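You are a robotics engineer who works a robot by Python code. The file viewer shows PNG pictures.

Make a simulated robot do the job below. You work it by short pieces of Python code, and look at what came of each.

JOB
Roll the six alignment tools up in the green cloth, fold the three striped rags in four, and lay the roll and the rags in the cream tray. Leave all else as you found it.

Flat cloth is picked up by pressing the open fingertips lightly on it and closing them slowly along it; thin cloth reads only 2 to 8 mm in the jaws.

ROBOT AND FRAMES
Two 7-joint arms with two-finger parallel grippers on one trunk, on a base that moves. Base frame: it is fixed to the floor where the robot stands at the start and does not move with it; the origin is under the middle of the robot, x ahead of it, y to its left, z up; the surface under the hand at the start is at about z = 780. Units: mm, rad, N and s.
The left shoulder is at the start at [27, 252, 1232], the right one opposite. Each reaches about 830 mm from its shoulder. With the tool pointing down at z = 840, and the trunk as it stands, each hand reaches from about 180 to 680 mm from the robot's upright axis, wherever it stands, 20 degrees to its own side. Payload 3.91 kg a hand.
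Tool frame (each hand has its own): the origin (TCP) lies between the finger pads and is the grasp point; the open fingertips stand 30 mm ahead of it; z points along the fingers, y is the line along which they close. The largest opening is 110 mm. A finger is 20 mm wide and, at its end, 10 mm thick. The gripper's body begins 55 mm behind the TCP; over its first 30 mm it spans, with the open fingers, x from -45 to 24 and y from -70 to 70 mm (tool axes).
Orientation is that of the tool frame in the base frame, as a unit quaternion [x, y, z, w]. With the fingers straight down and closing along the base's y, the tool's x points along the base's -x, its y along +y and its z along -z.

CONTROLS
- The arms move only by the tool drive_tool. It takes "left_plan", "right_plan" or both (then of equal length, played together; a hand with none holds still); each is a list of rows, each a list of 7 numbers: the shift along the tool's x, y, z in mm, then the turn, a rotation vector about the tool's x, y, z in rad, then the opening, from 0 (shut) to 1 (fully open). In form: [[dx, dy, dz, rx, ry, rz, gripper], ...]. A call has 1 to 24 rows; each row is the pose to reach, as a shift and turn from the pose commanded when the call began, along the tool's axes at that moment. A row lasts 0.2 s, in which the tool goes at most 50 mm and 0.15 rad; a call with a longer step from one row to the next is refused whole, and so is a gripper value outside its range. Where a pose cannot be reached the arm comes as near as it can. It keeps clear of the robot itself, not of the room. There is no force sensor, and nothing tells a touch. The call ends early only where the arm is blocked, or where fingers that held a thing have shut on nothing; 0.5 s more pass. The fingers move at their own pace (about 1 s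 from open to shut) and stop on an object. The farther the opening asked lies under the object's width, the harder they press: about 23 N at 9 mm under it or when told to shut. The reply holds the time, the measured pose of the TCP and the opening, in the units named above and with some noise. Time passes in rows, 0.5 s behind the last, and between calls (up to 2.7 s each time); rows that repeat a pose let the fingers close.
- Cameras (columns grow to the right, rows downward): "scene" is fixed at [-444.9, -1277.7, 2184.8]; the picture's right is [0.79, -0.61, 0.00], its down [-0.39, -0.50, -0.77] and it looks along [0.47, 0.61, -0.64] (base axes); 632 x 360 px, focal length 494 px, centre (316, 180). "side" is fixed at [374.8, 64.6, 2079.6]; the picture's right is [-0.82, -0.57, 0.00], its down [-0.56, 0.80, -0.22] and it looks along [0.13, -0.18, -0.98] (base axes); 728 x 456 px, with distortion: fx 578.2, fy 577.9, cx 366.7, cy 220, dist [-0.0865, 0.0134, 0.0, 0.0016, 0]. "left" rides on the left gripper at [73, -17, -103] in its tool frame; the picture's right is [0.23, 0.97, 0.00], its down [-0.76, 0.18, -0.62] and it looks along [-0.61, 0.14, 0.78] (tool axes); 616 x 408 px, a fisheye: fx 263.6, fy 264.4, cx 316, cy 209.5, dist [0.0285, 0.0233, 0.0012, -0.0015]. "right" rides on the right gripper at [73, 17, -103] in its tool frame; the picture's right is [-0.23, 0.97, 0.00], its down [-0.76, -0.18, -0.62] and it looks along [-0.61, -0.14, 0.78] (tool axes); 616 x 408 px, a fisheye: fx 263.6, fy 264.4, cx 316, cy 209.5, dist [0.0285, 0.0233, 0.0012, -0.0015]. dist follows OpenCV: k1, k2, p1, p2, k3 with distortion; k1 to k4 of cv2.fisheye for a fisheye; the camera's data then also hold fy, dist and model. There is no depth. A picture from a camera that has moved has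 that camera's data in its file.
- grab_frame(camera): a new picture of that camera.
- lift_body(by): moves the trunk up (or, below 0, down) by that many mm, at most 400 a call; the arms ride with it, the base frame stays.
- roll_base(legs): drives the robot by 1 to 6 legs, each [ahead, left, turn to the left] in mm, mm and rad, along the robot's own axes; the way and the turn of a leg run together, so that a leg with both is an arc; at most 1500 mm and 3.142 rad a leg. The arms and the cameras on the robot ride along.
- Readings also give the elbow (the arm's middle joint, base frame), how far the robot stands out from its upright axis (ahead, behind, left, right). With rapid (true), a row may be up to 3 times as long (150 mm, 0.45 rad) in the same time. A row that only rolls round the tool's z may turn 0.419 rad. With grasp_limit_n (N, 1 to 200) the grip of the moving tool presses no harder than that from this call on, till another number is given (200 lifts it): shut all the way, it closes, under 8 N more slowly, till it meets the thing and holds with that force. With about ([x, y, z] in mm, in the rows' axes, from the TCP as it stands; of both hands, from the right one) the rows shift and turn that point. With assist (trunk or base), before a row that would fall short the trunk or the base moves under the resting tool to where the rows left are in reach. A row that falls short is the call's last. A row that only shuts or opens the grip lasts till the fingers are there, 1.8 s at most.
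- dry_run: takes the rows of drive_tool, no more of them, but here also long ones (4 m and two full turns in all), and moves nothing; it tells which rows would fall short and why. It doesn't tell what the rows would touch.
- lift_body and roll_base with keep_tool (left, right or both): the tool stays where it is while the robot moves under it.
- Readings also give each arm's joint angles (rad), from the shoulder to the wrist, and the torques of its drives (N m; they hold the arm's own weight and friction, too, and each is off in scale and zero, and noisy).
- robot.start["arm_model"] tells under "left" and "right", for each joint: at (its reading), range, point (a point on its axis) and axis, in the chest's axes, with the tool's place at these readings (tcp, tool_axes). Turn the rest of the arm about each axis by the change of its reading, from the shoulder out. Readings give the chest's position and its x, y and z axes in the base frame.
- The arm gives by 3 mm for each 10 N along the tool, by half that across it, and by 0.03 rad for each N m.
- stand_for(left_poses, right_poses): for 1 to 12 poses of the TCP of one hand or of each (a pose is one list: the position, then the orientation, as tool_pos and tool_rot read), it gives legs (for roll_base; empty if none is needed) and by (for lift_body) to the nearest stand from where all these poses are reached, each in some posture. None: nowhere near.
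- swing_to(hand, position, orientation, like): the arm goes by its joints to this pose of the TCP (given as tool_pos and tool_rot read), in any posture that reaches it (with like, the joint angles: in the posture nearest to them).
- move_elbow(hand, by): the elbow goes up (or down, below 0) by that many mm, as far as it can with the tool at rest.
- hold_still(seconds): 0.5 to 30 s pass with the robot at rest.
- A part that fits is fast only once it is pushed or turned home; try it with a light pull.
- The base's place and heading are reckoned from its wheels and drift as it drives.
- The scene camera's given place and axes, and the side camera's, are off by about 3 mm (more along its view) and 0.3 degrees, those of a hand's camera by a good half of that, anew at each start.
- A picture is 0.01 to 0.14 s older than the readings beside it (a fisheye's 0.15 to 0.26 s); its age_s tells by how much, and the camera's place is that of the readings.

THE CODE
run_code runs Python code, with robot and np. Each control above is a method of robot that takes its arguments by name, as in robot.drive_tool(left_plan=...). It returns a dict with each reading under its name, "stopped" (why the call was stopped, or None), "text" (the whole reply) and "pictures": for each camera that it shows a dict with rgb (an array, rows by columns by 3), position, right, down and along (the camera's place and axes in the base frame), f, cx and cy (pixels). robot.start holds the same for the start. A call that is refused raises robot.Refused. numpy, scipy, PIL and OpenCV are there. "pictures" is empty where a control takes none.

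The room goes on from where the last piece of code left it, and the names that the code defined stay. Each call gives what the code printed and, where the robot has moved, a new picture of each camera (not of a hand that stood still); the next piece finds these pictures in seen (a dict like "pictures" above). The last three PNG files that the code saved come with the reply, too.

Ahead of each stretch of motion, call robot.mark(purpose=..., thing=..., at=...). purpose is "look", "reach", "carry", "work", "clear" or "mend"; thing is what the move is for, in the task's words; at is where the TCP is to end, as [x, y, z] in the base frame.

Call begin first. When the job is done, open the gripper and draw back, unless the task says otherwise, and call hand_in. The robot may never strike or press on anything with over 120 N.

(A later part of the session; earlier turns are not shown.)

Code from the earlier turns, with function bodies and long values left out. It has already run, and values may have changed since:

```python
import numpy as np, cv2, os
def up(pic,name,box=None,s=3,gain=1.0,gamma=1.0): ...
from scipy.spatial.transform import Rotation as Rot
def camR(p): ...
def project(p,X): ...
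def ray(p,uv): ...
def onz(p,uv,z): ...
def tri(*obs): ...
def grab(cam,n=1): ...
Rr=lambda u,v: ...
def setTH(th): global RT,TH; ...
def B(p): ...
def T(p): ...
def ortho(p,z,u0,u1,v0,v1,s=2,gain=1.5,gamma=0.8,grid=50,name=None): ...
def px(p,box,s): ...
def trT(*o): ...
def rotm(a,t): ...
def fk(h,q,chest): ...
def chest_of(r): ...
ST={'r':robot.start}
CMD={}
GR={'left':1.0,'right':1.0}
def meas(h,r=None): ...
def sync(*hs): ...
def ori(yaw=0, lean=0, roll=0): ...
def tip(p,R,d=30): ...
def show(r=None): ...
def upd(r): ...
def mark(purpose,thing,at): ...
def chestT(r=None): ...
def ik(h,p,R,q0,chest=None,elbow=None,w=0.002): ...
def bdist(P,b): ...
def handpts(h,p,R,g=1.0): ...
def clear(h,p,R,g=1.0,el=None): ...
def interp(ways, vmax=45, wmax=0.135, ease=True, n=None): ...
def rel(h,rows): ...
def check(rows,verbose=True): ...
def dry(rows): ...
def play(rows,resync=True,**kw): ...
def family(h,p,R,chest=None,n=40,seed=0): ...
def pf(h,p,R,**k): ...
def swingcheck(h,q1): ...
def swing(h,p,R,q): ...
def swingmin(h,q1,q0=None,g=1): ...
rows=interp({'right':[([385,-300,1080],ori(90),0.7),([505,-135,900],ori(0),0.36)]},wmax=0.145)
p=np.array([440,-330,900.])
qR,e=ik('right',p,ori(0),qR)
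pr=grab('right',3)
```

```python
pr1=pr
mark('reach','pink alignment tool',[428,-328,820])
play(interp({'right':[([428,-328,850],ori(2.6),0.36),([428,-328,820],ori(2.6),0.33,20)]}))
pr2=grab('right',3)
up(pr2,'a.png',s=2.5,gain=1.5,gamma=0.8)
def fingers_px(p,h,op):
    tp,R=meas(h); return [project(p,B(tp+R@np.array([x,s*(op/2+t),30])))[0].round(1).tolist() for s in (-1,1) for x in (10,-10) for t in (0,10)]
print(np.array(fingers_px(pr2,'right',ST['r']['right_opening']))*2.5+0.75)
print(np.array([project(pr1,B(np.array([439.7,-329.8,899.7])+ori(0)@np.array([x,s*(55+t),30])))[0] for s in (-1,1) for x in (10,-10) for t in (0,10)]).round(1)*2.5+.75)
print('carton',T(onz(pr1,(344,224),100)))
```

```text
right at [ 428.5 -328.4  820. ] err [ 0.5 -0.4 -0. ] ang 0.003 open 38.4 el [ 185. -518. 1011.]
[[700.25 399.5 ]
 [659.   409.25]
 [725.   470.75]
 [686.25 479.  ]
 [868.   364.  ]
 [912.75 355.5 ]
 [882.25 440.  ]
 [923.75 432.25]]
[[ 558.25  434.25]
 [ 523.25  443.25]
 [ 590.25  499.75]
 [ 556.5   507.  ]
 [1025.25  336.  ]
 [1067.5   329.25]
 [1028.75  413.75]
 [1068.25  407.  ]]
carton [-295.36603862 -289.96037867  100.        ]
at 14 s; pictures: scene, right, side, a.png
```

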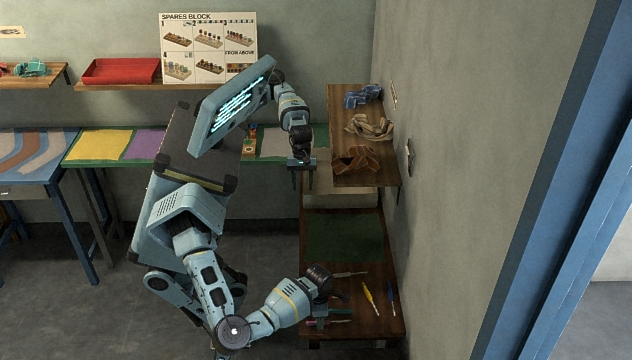

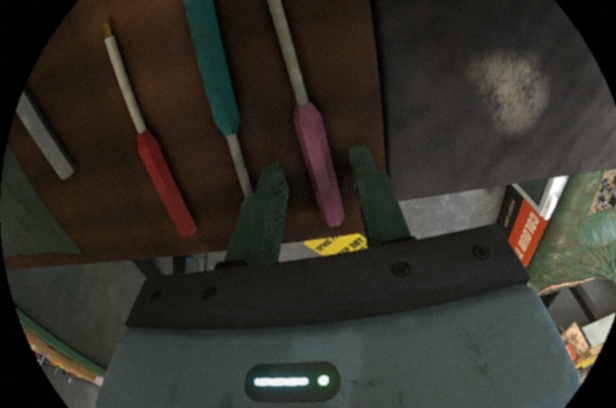

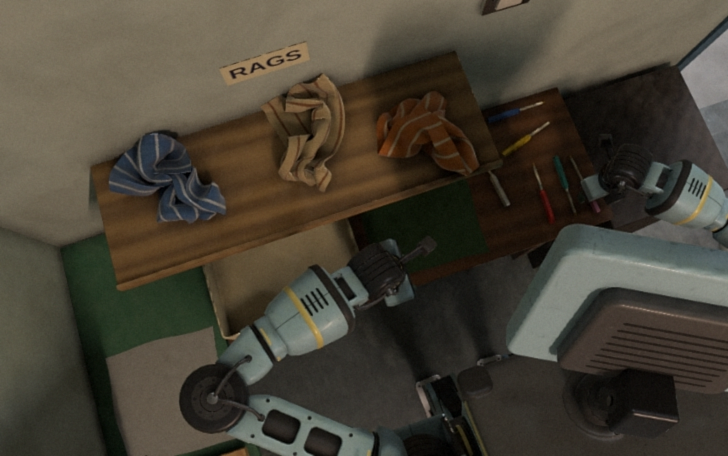

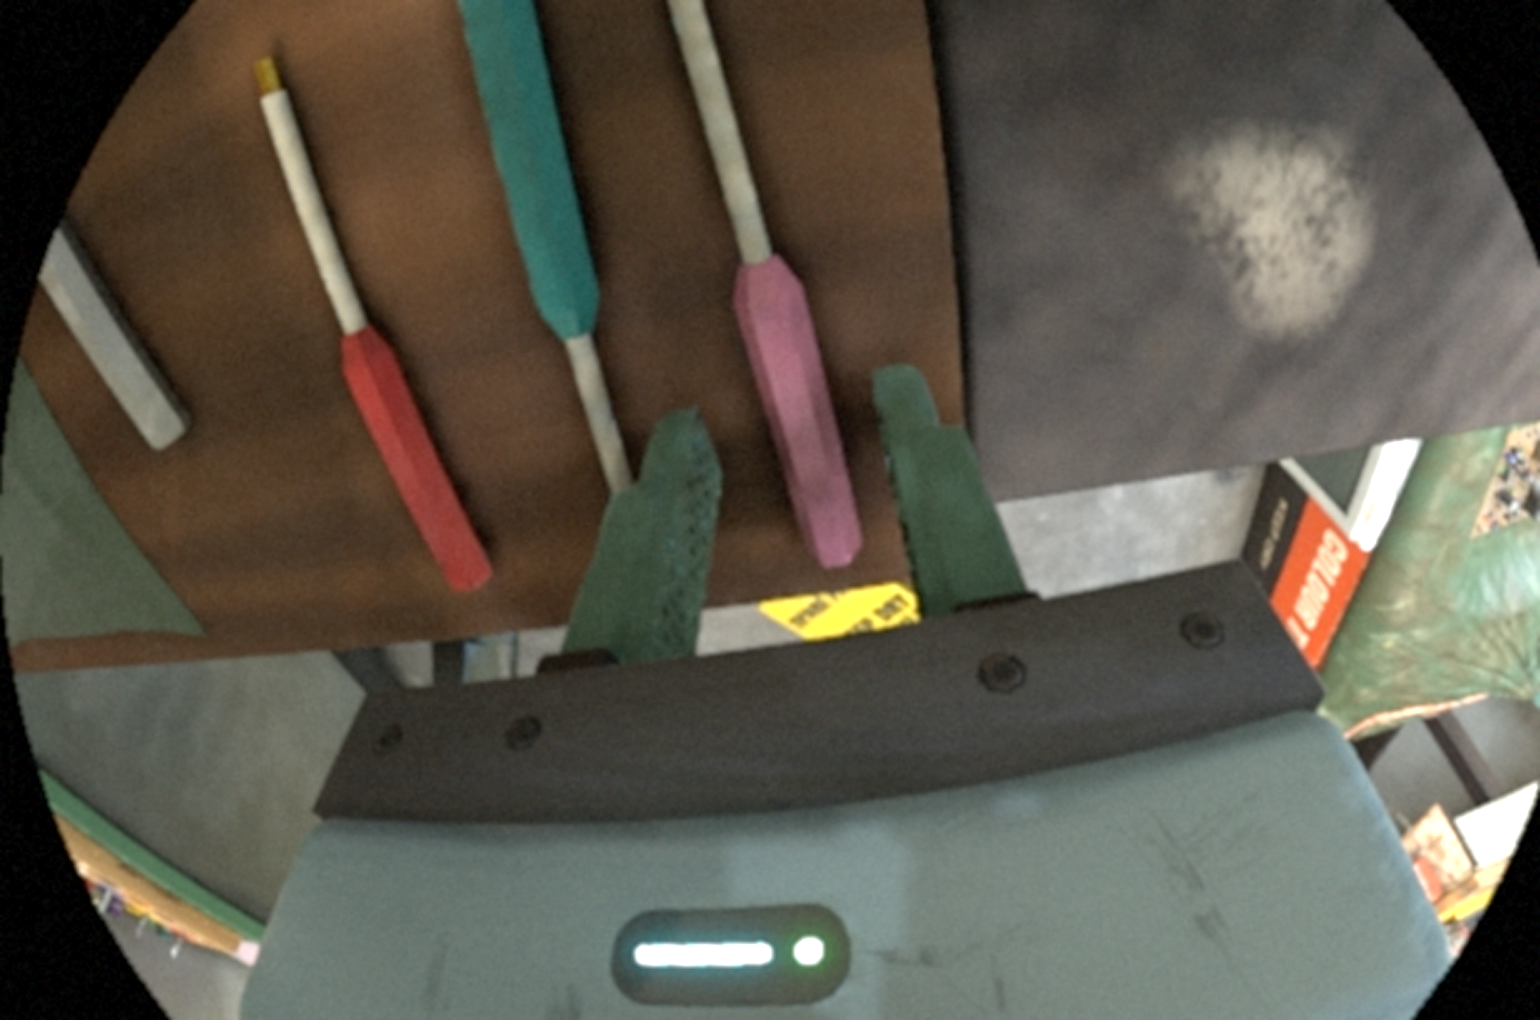

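```python
R1=px(pr1,(0,0),2.5);R2=px(pr2,(0,0),2.5)
print('cloth corner',trT(R1(308,557),R2(206,634)))
print('red shaft end',trT(R1(428,124),R2(273,93)))
print('red shoulder',trT(R1(482,289),R2(357,330)))
print('white butt',trT(R1(317,378),R2(174,440)))
print('teal shoulder',trT(R1(643,287),R2(577,336)))
print('pink shoulder',trT(R1(763,233),R2(757,260)))
ortho(pr2,787,350,620,-380,-50,s=4,name='b.png',gain=1.6);
```

```text
cloth corner (array([370.8, -35.7, 769.4]), [[0.6, 0.6], [-0.8, -0.7]])
red shaft end (array([ 535.5, -226.4,  777.9]), [[0.1, -0.7], [-0.1, 1.1]])
red shoulder (array([ 472.1, -218.5,  773.8]), [[-0.2, -0.4], [0.2, 0.5]])
white butt (array([ 463.9, -128. ,  779.8]), [[0.2, 0.3], [-0.2, -0.4]])
teal shoulder (array([ 452.5, -277.4,  769.5]), [[0.1, 0.1], [-0.1, -0.2]])
pink shoulder (array([ 457.5, -324. ,  755.2]), [[0.7, -0.1], [-1.1, 0.0]])
at 14 s; pictures: b.png
```

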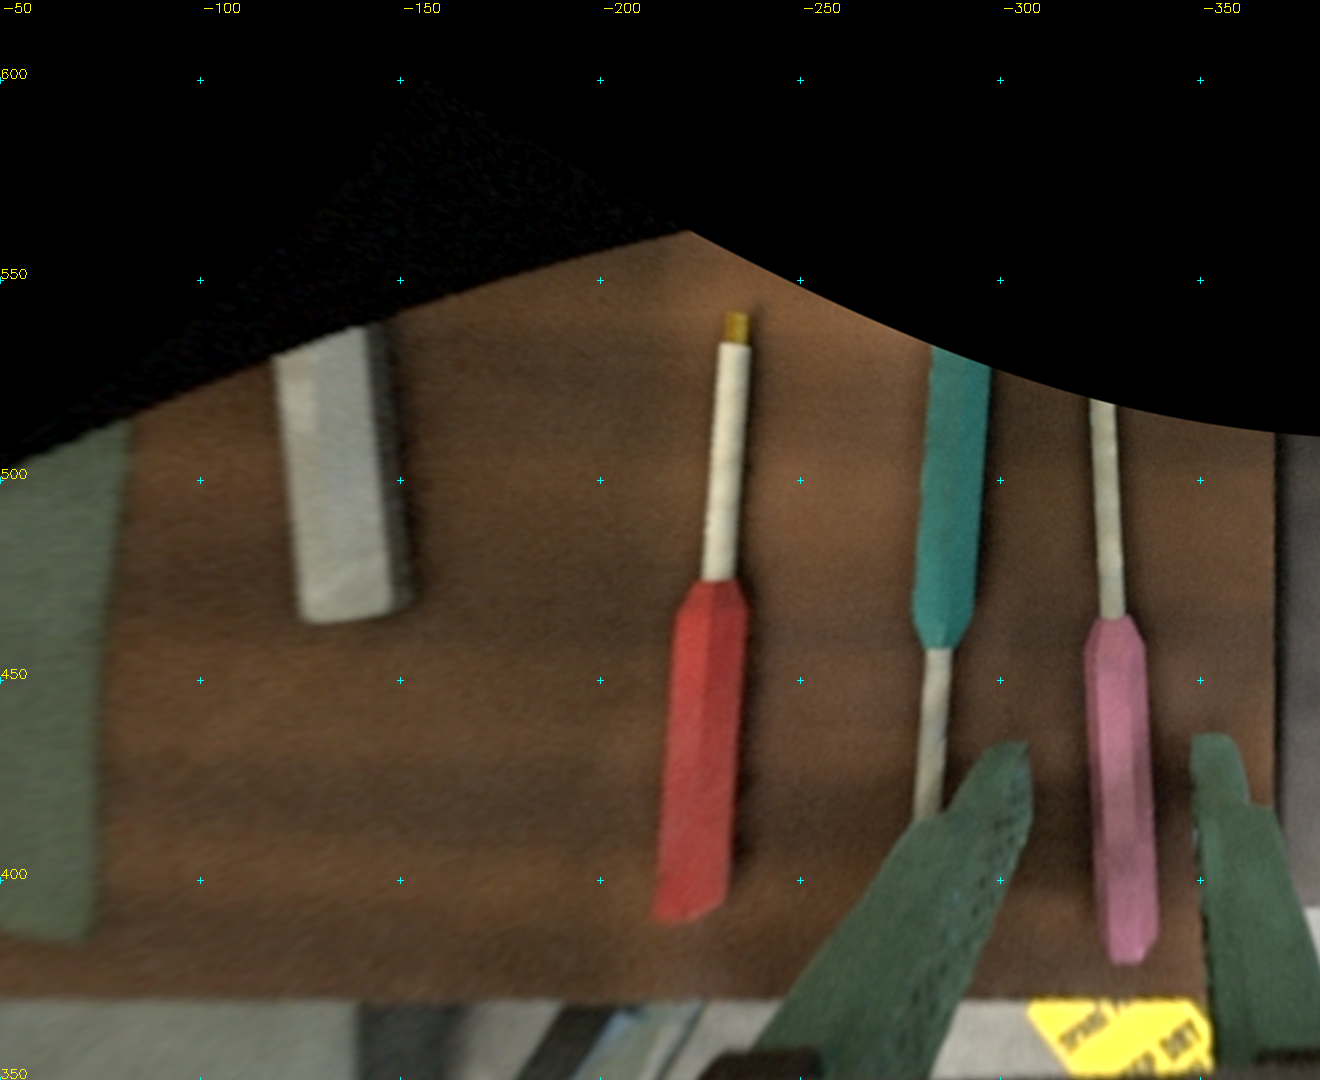

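```python
tq0=np.array(ST['r']['right_joint torques'])
r=play(interp({'right':[([428,-328,808],ori(2.6),0.33,6)]}),resync=False)
print(np.array(r['right_joint torques'])-tq0, tq0)
```

```text
right at [ 428.  -327.7  812.6] err [0.  0.3 4.6] ang 0.004 open 38.2 el [ 184. -516. 1009.]
[-3.24 -1.9  -2.13 -1.36 -0.25 -0.38  0.03] [11.92 10.58  6.64  2.54 -0.22 -0.04 -0.03]
at 15 s; pictures: scene, right, side
```

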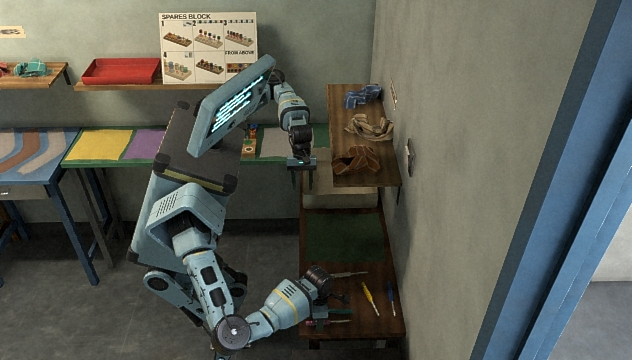

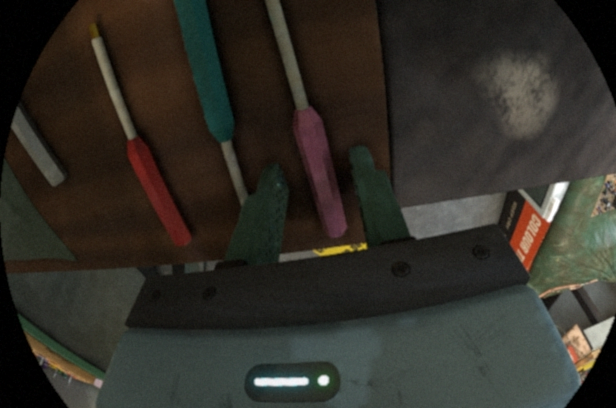

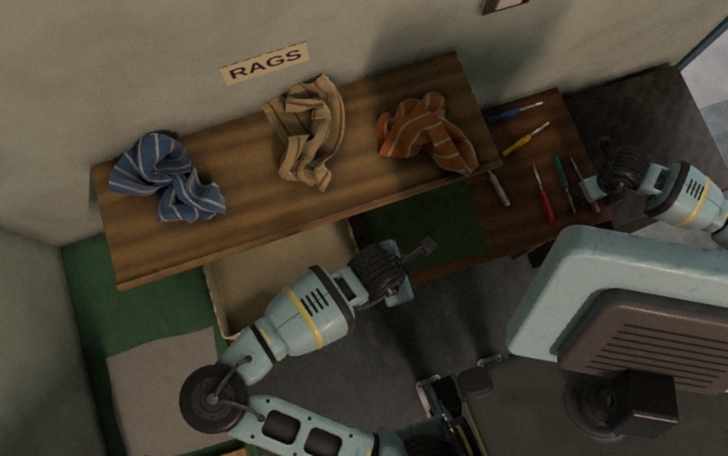

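```python
ZT=782.8
def grip(gs,**kw):
    # only the fingers move
    r=upd(robot.drive_tool(**{h+'_plan':[[0,0,0,0,0,0,float(g)]] for h,g in gs.items()},**kw))
    for h,g in gs.items(): GR[h]=g
    print({h:r[h+'_opening'] for h in gs}); return r
def stay(h,g,n=1,rows=None):
    p,R=(rows[-1][0],rows[-1][1]) if rows else CMD[h]
    return [(p,R,g)]*n
p=np.array([428,-328,814.6]); R=ori(2.6)
play({'right':[(p,R,0.33),(p,R,0.0)]},grasp_limit_n=12)
mark('carry','pink alignment tool',[523,100,819])
rows=interp({'right':[([430,-320,850],ori(0),0,25),([515,60,850],ori(-86),0),([523,100,838],ori(-90),0),([523,100,819],ori(-90),0,12)]})
check(rows); dry(rows);
```

```text
right at [ 427.9 -327.4  814.9] err [-0.1  0.6  0.3] ang 0.009 open 14.0 el [ 185. -517. 1010.]
right 17 rows ikerr 0.0 {'shelf': 20, 'tips': 9} q [ 1.38 -0.29 -0.97  0.86 -2.52  1.67  2.48] el [ 320. -133. 1002.]
every row is in reach
at 16 s; pictures: scene, right, side
```

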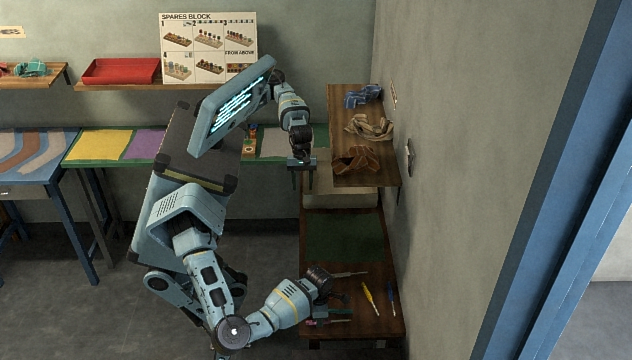

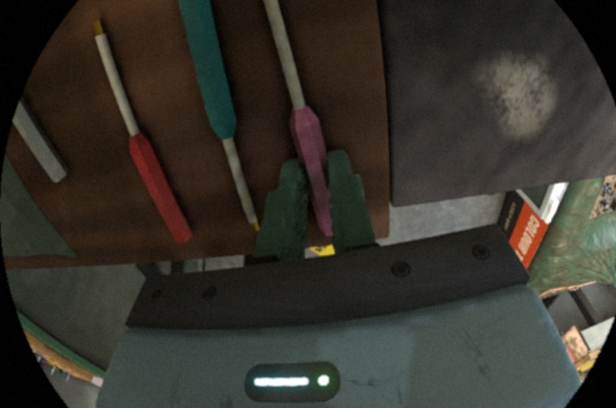

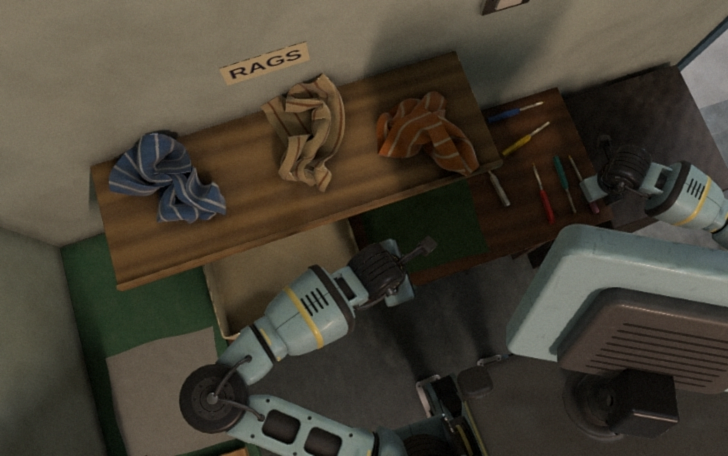

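```python
play(rows)
pr=grab('right',3); pl=grab('left',3)
ortho(pr,785,350,720,-100,260,s=3,name='a.png',gain=2.0);ortho(pl,785,350,720,-100,260,s=3,name='b.png',gain=2.0);
```

```text
right at [525.1 100.  817.1] err [ 2.1 -0.  -1.9] ang 0.006 open 14.0 el [ 333. -140. 1019.]
at 20 s; pictures: scene, right, side, a.png, b.png
```

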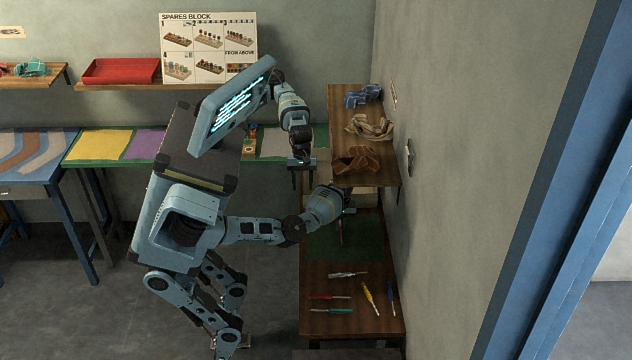

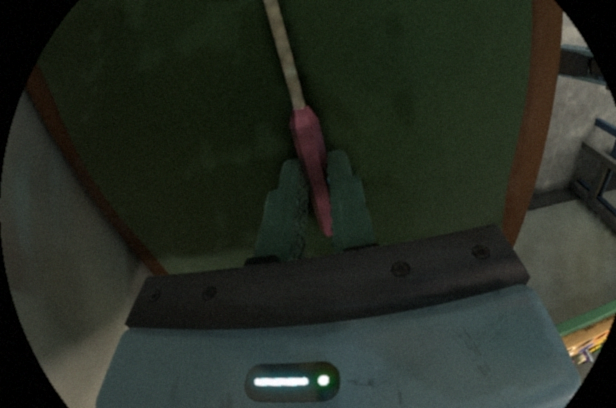

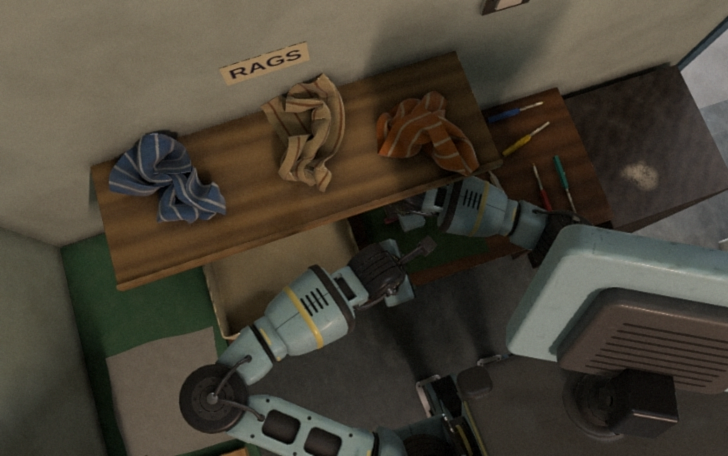

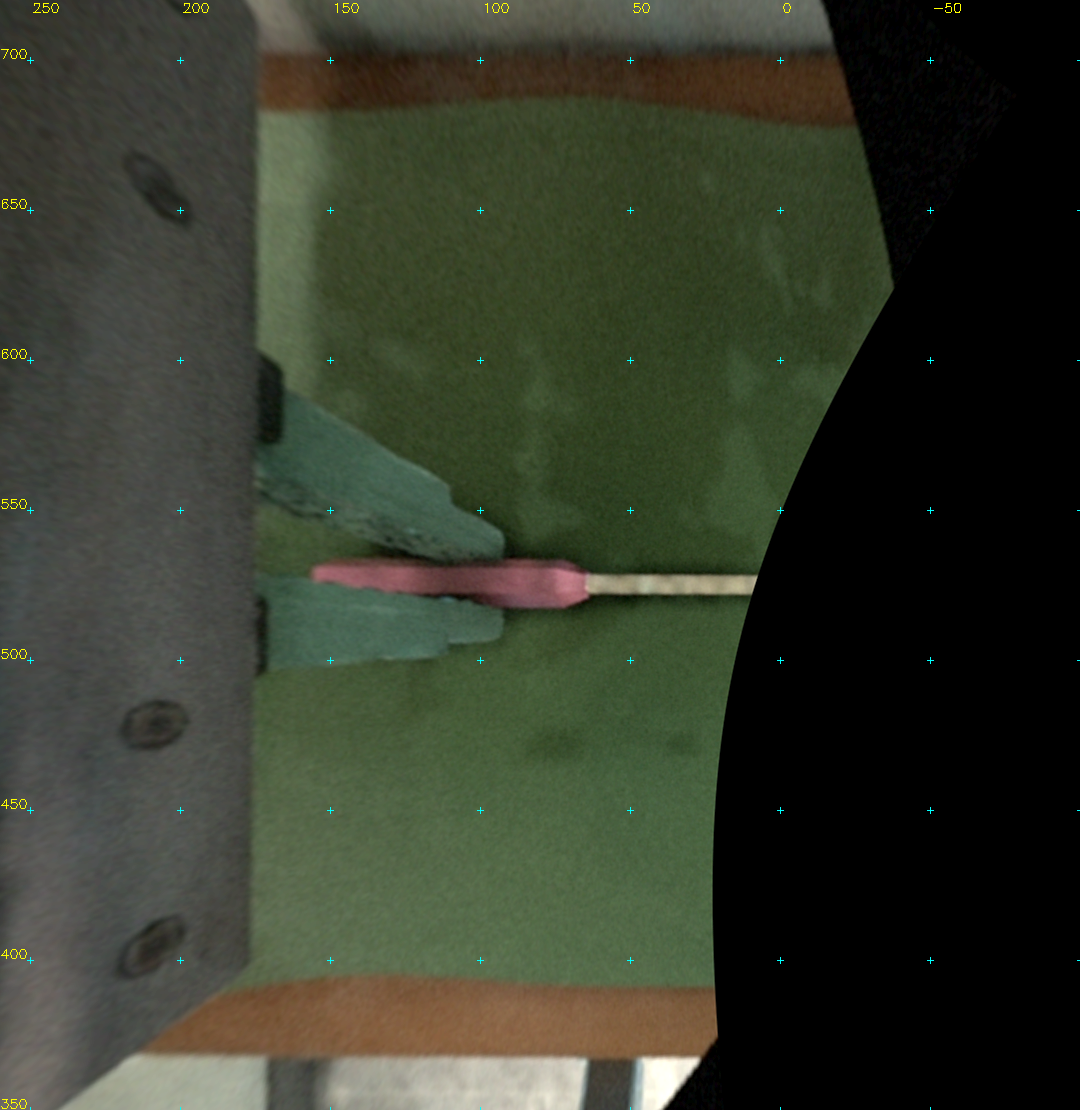

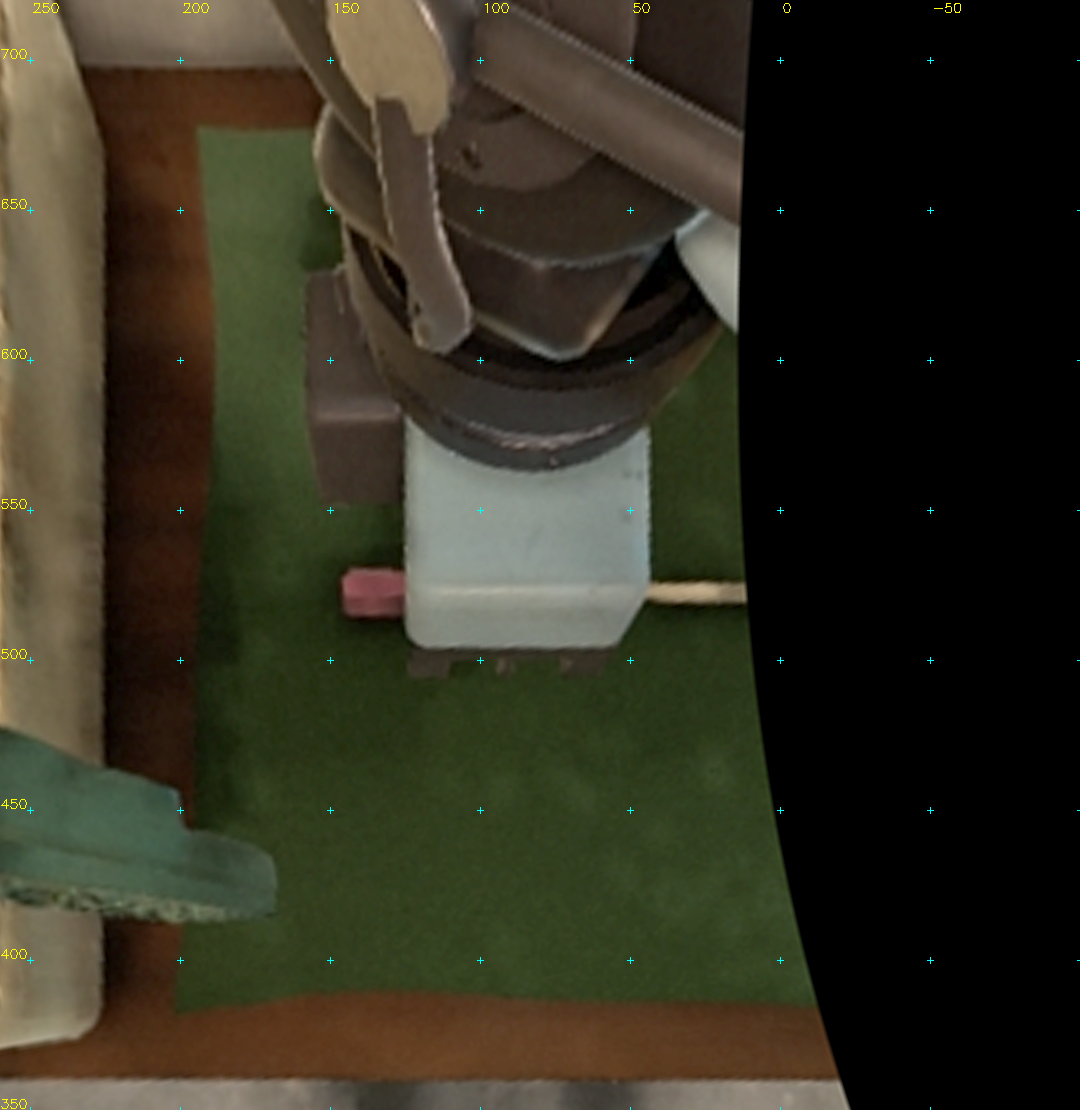

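```python
def blend(h,k=0.4):
    p,R=meas(h); p0,R0=CMD[h]; CMD[h]=(p0+k*(p-p0),R0@Rot.from_rotvec(k*Rot.from_matrix(R0.T@R).as_rotvec()).as_matrix())
def go(ways,k=0.4,chk=True,kw={},**o):
    rows=interp(ways,**o)
    if chk:
        res=check(rows)
        bad={(h,a):round(v) for h in res for a,v in res[h].items() if v<4 and a!='tips'}
        if bad: raise RuntimeError('too near: %s'%bad)
    r=play(rows,resync=False,**kw)
    if k:
        for h in rows: blend(h,k)
    return r
p=np.array([525,100,814.5]); R=ori(-90)
play({'right':[(p,R,0),(p,R,0),(p,R,0.23)]},resync=False)
mark('reach','red alignment tool',[436,-223,815])
go({'right':[([524,98,845],ori(-90),0.23,25),([440,-205,850],ori(-8),0.33),([436,-223,838],ori(-4.5),0.33),([436,-223,815],ori(-4.5),0.33,14)]})
pr=grab('right',3); ortho(pr,789,350,560,-320,-100,s=4,name='a.png',gain=1.6);
```

```text
right at [524.9  99.8 814. ] err [-0.1 -0.2 -0.5] ang 0.004 open 25.0 el [ 332. -142. 1017.]
right 16 rows ikerr 0.0 {'shelf': 21, 'tips': 5} q [ 1.32  0.81 -1.23  1.93 -2.05  1.57  1.11] el [ 257. -474. 1019.]
right at [ 433.9 -223.5  814. ] err [-2.1 -0.5 -1. ] ang 0.008 open 35.0 el [ 255. -476. 1018.]
at 25 s; pictures: scene, right, side, a.png
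```

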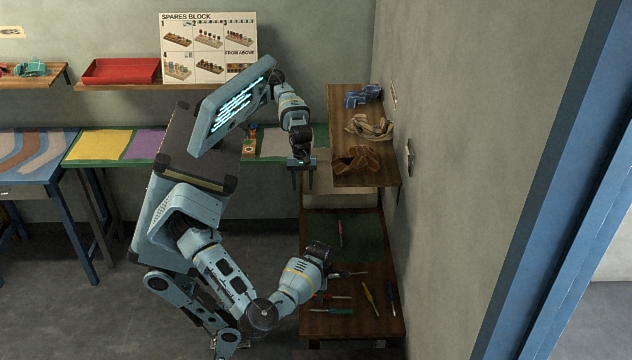

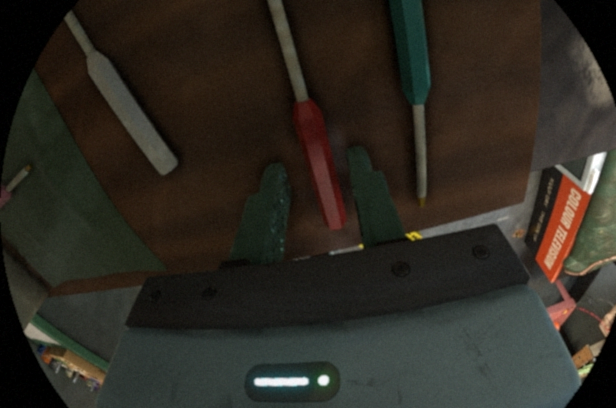

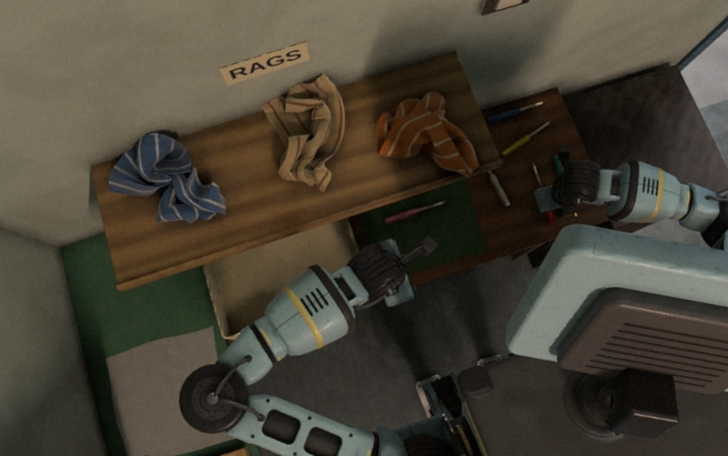

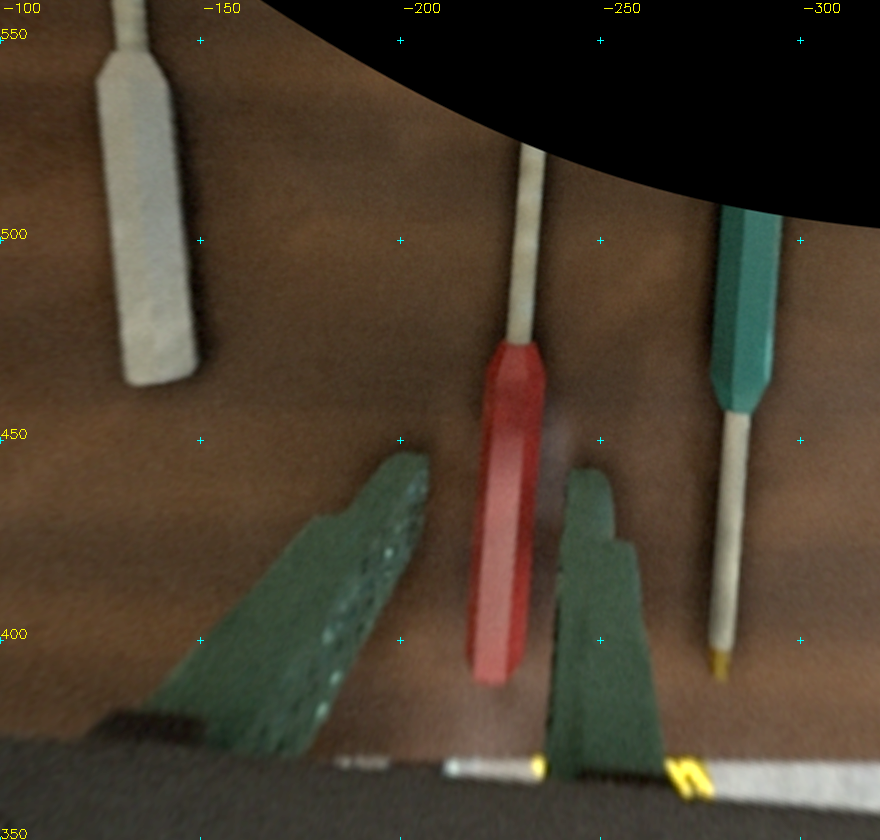

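```python
def take(at,R):
    p=np.array(at,float); r=play({'right':[(p,R,GR['right']),(p,R,0.0)]},resync=False); return r['right_opening']
def put(p,R,g=0.2):
    r=upd(robot.drive_tool(right_plan=[[0,0,0,0,0,0,g]])); GR['right']=g
w=take([435,-225,814.6],ori(-4.5)); assert 10<w<17
mark('carry','red alignment tool',[495,103,815])
go({'right':[([438,-215,848],ori(-7),0,25),([490,65,848],ori(-86),0),([495,103,838],ori(-90),0),([495,103,814.5],ori(-90),0,12)]})
pr=grab('right',2); ortho(pr,787,420,600,0,200,s=4,name='a.png',gain=2.0);
```

```text
right at [ 434.2 -224.9  813.9] err [-0.8  0.1 -0.7] ang 0.006 open 14.2 el [ 256. -476. 1019.]
right 17 rows ikerr 0.0 {'shelf': 22, 'tips': 4} q [ 1.4  -0.21 -1.17  1.02 -2.33  1.66  2.64] el [ 328. -157.  999.]
right at [495.1 103.6 813.9] err [ 0.1  0.6 -0.6] ang 0.003 open 14.0 el [ 331. -159. 1006.]
at 30 s; pictures: scene, right, side, a.png
```

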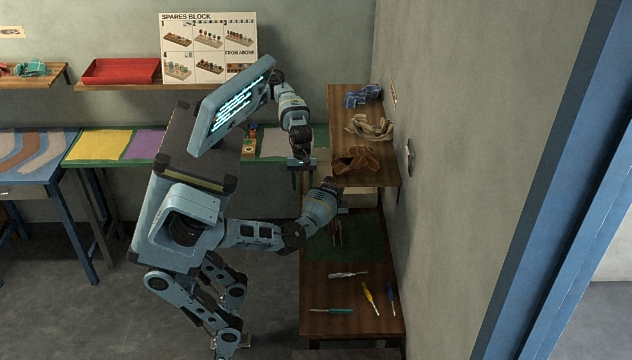

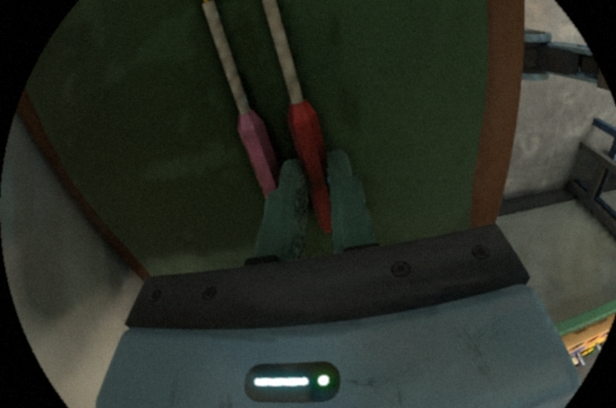

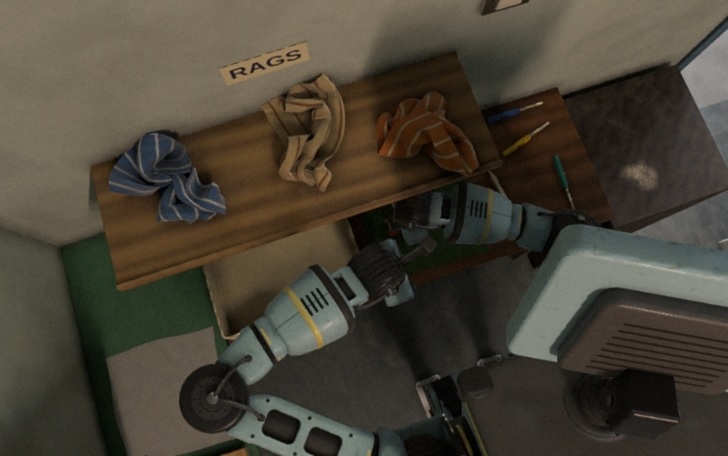

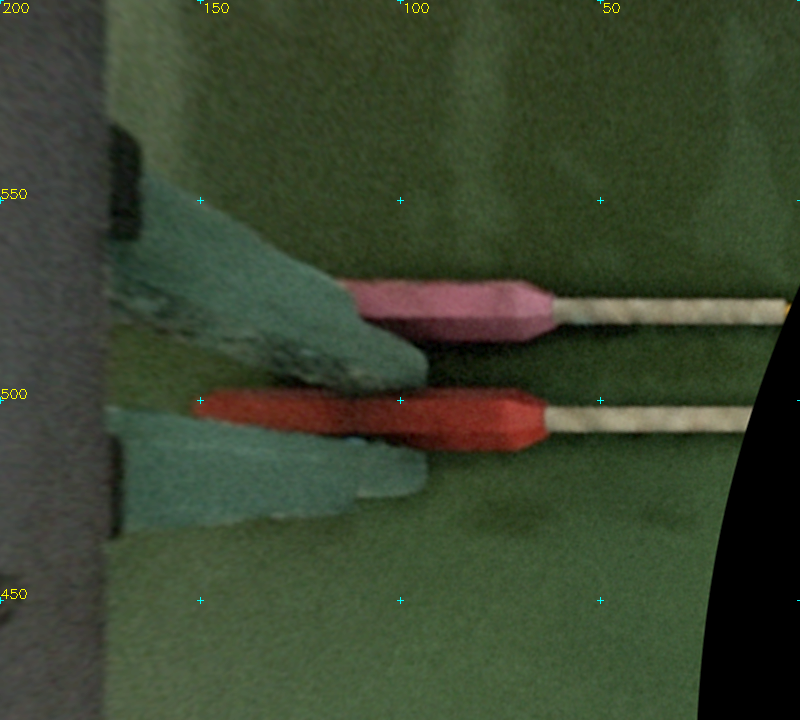

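```python
put(None,None,0.18)
mark('reach','white alignment tool',[508,-134,814])
go({'right':[([495,101,842],ori(-90),0.18,25),([506,-115,848],ori(0),0.33),([508,-134,838],ori(5),0.33),([508,-134,814.5],ori(5),0.33,14)]})
pr=grab('right',3); ortho(pr,788,420,620,-240,-20,s=4,name='a.png',gain=1.6);
```

```text
right 18 rows ikerr 0.0 {'shelf': 22, 'tips': 4} q [ 1.48  0.49 -1.34  1.57 -2.01  1.55  0.94] el [ 327. -383. 1025.]
right at [ 506.9 -134.5  814.5] err [-1.1 -0.5 -0. ] ang 0.003 open 36.0 el [ 327. -385. 1026.]
at 34 s; pictures: scene, right, side, a.png
```

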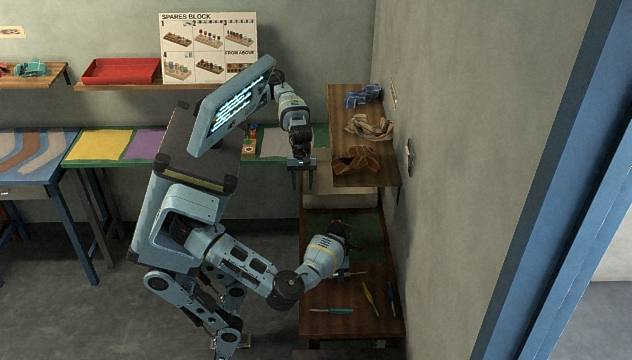

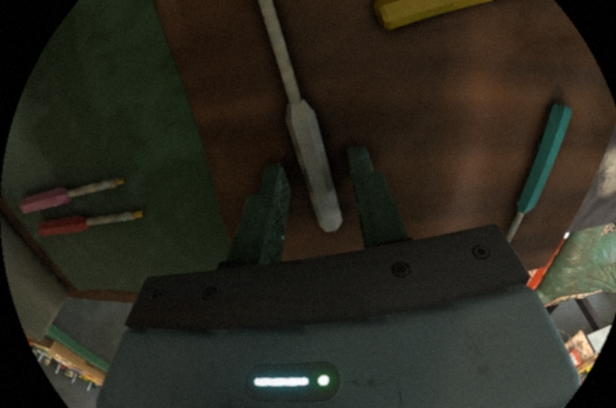

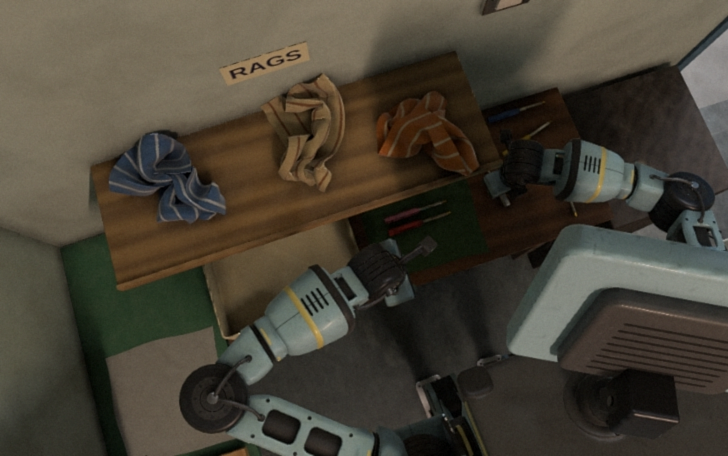

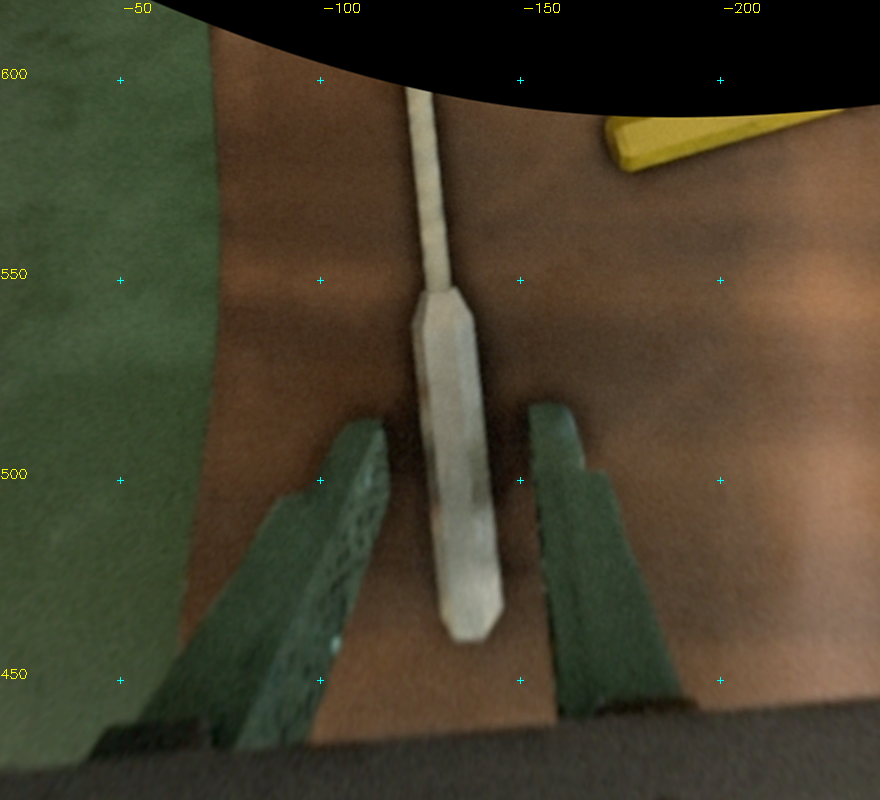

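```python
w=take([507,-134,814.3],ori(5)); assert 10<w<17
mark('carry','white alignment tool',[467,103,814])
Lw=([365,215,965],ori(-80,28),0.45)
def mixL(t): 
    p0,R0=CMD['left']; return (p0+(np.array(Lw[0])-p0)*t,R0@Rot.from_rotvec(t*Rot.from_matrix(R0.T@Lw[1]).as_rotvec()).as_matrix(),0.45)
go({'right':[([505,-125,846],ori(2),0,25),([470,70,846],ori(-86),0),([467,103,838],ori(-90),0),([467,103,814],ori(-90),0,12)],'left':[mixL(0.15),mixL(1),mixL(1),mixL(1)]})
pr=grab('right',2); ortho(pr,787,420,600,0,200,s=4,name='a.png',gain=2.0);
```

```text
right at [ 507.  -134.6  814.3] err [-0.  -0.6 -0. ] ang 0.003 open 14.1 el [ 327. -385. 1026.]
right 18 rows ikerr 0.0 {'shelf': 24, 'tips': 4} q [ 1.36 -0.17 -1.2   1.16 -2.33  1.69  2.73] el [ 324. -170.  987.]
left 18 rows ikerr 0.0 {'shelf': 58, 'lshelf': -2} q [ 2.18  1.26 -1.92  2.36 -1.47  0.95 -0.36] el [ 186.  560. 1182.]
Traceback (most recent call last):
  File "code26", line 7, in <module>
    go({'right':[([505,-125,846],ori(2),0,25),([470,70,846],ori(-86),0),([467,103,838],ori(-90),0),([467,103,814],ori(-90),0,12)],'left':[mixL(0.15),mixL(1),mixL(1),mixL(1)]})
    ~~^^^^^^^^^^^^^^^^^^^^^^^^^^^^^^^^^^^^^^^^^^^^^^^^^^^^^^^^^^^^^^^^^^^^^^^^^^^^^^^^^^^^^^^^^^^^^^^^^^^^^^^^^^^^^^^^^^^^^^^^^^^^^^^^^^^^^^^^^^^^^^^^^^^^^^^^^^^^^^^^^^^^^^^^^
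  File "code23", line 9, in go
    if bad: raise RuntimeError('too near: %s'%bad)
            ^^^^^^^^^^^^^^^^^^^^^^^^^^^^^^^^^^^^^^
RuntimeError: too near: {('left', 'lshelf'): -2}
at 36 s; pictures: scene, right, side
```

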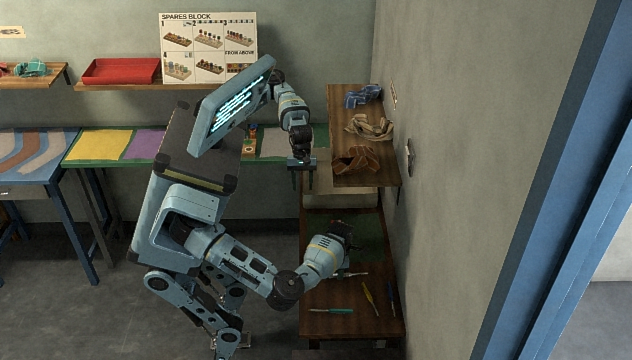

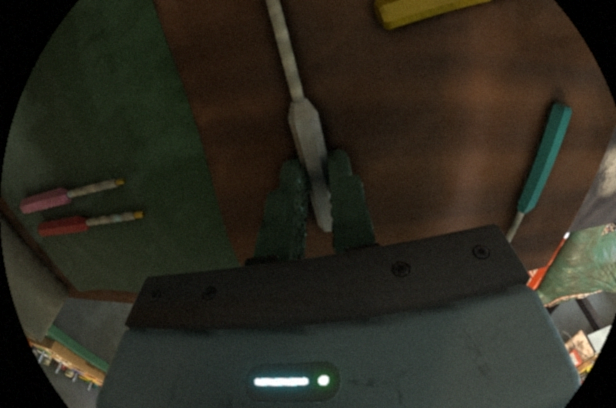

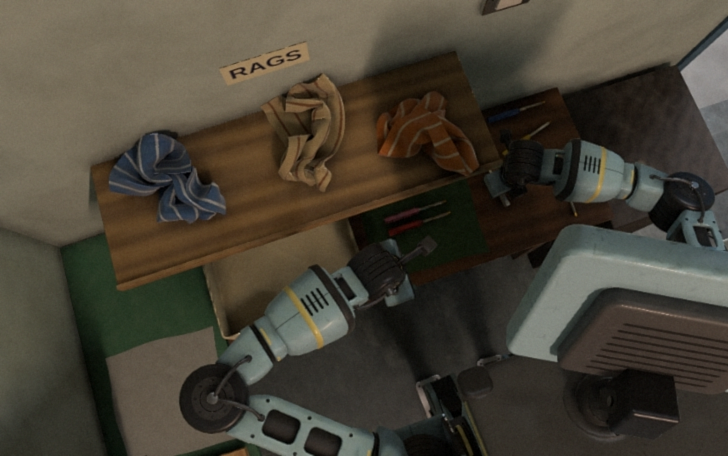

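```python
mark('reach','green cloth',CMD['left'][0])
upd(robot.move_elbow(hand='left',by=-190)); show()
mark('carry','white alignment tool',[467,103,814])
Lw=([375,215,945],ori(-80,30),0.45)
go({'right':[([505,-125,846],ori(2),0,25),([470,70,846],ori(-86),0),([467,103,838],ori(-90),0),([467,103,814],ori(-90),0,12)],'left':[mixL(0.15),mixL(1),mixL(1),mixL(1)]})
pr=grab('right',2); ortho(pr,787,420,600,0,200,s=4,name='a.png',gain=2.0);
```

```text
left tcp [375.5 165.3 975.2] z [-0.   -0.31 -0.95] x [-0.   -0.95  0.31] open 51.1 elbow [ 257.  473. 1017.] q [ 1.25  0.79 -0.75  2.29 -1.7   1.76 -0.3 ]
right tcp [ 506.5 -134.3  814.1] z [ 0.  0. -1.] x [1.   0.09 0.  ] open 14.0 elbow [ 326. -385. 1026.] q [ 1.49  0.49 -1.35  1.58 -2.    1.54  0.95]
t 38.2 stopped None chest [  38.   -0. 1175.]
right 18 rows ikerr 0.0 {'shelf': 24, 'tips': 4} q [ 1.37 -0.17 -1.21  1.16 -2.32  1.69  2.73] el [ 325. -171.  987.]
left 18 rows ikerr 0.0 {'shelf': 57, 'trayR': 58, 'lshelf': 57} q [ 0.93  1.07 -0.55  2.32 -1.67  1.39 -0.42] el [ 166.  535. 1027.]
right at [467.1 102.7 813.5] err [ 0.1 -0.3 -0.5] ang 0.002 open 14.0 el [ 328. -172.  990.]
left at [375.2 214.1 945.1] err [ 0.2 -0.9  0.1] ang 0.008 open 51.1 el [ 169.  537. 1032.]
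at 42 s; pictures: scene, right, left, side, a.png
```

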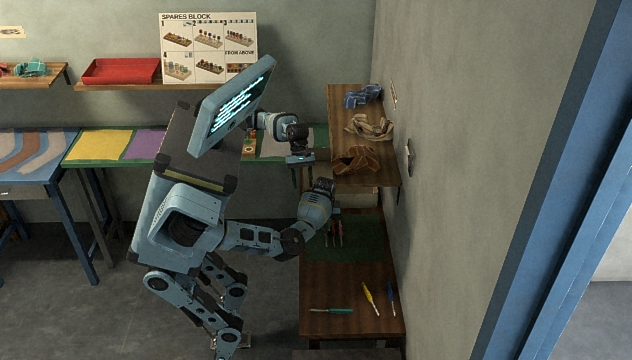

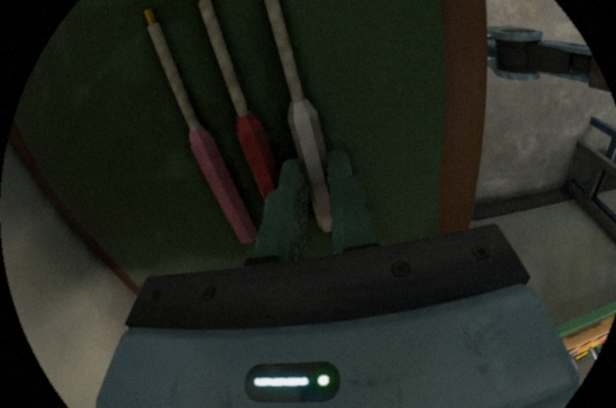

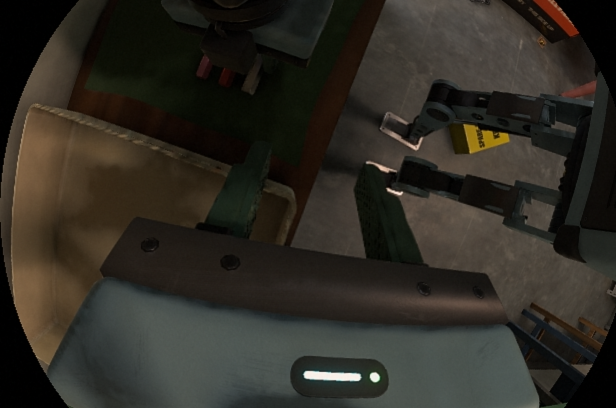

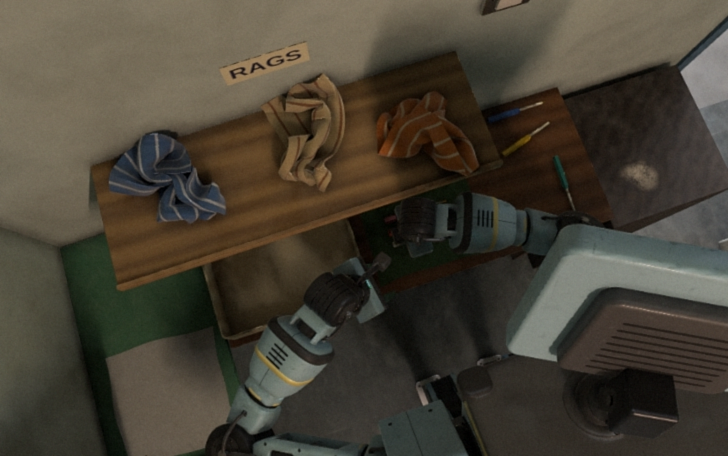

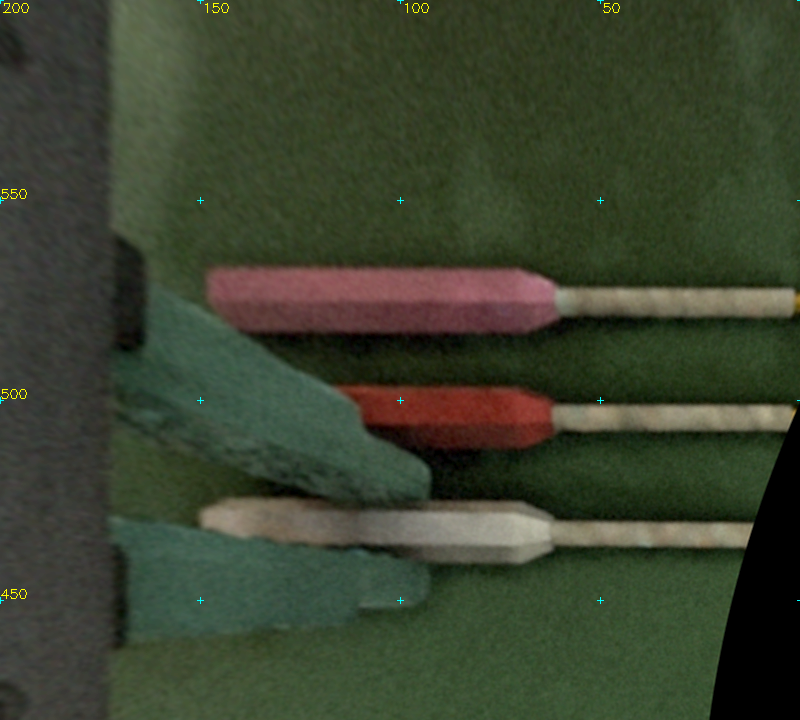

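```python
put(None,None,0.18)
mark('work','alignment tools',[496,103,815])
R=ori(-90)
go({'right':[([467,103,834],R,0.18,15),([496,103,836],R,0.8),([496,103,814.5],R,0.8,12)]})
p=CMD['right'][0]
play({'right':[(p,CMD['right'][1],g) for g in np.linspace(0.8,0.40,9)[1:]]},resync=False,grasp_limit_n=8)
pr=grab('right',2); ortho(pr,787,420,600,0,200,s=4,name='a.png',gain=2.0);
```

```text
right 7 rows ikerr 0.0 {'shelf': 34, 'tips': 4} q [ 1.43 -0.2  -1.21  1.01 -2.28  1.63  2.66] el [ 333. -159. 1005.]
right at [496.  102.7 814.3] err [ 0.  -0.3 -0.2] ang 0.003 open 88.3 el [ 333. -159. 1006.]
right at [496.1 102.7 814. ] err [ 0.1 -0.2 -0.4] ang 0.002 open 45.5 el [ 333. -159. 1006.]
at 49 s; pictures: scene, right, side, a.png
```

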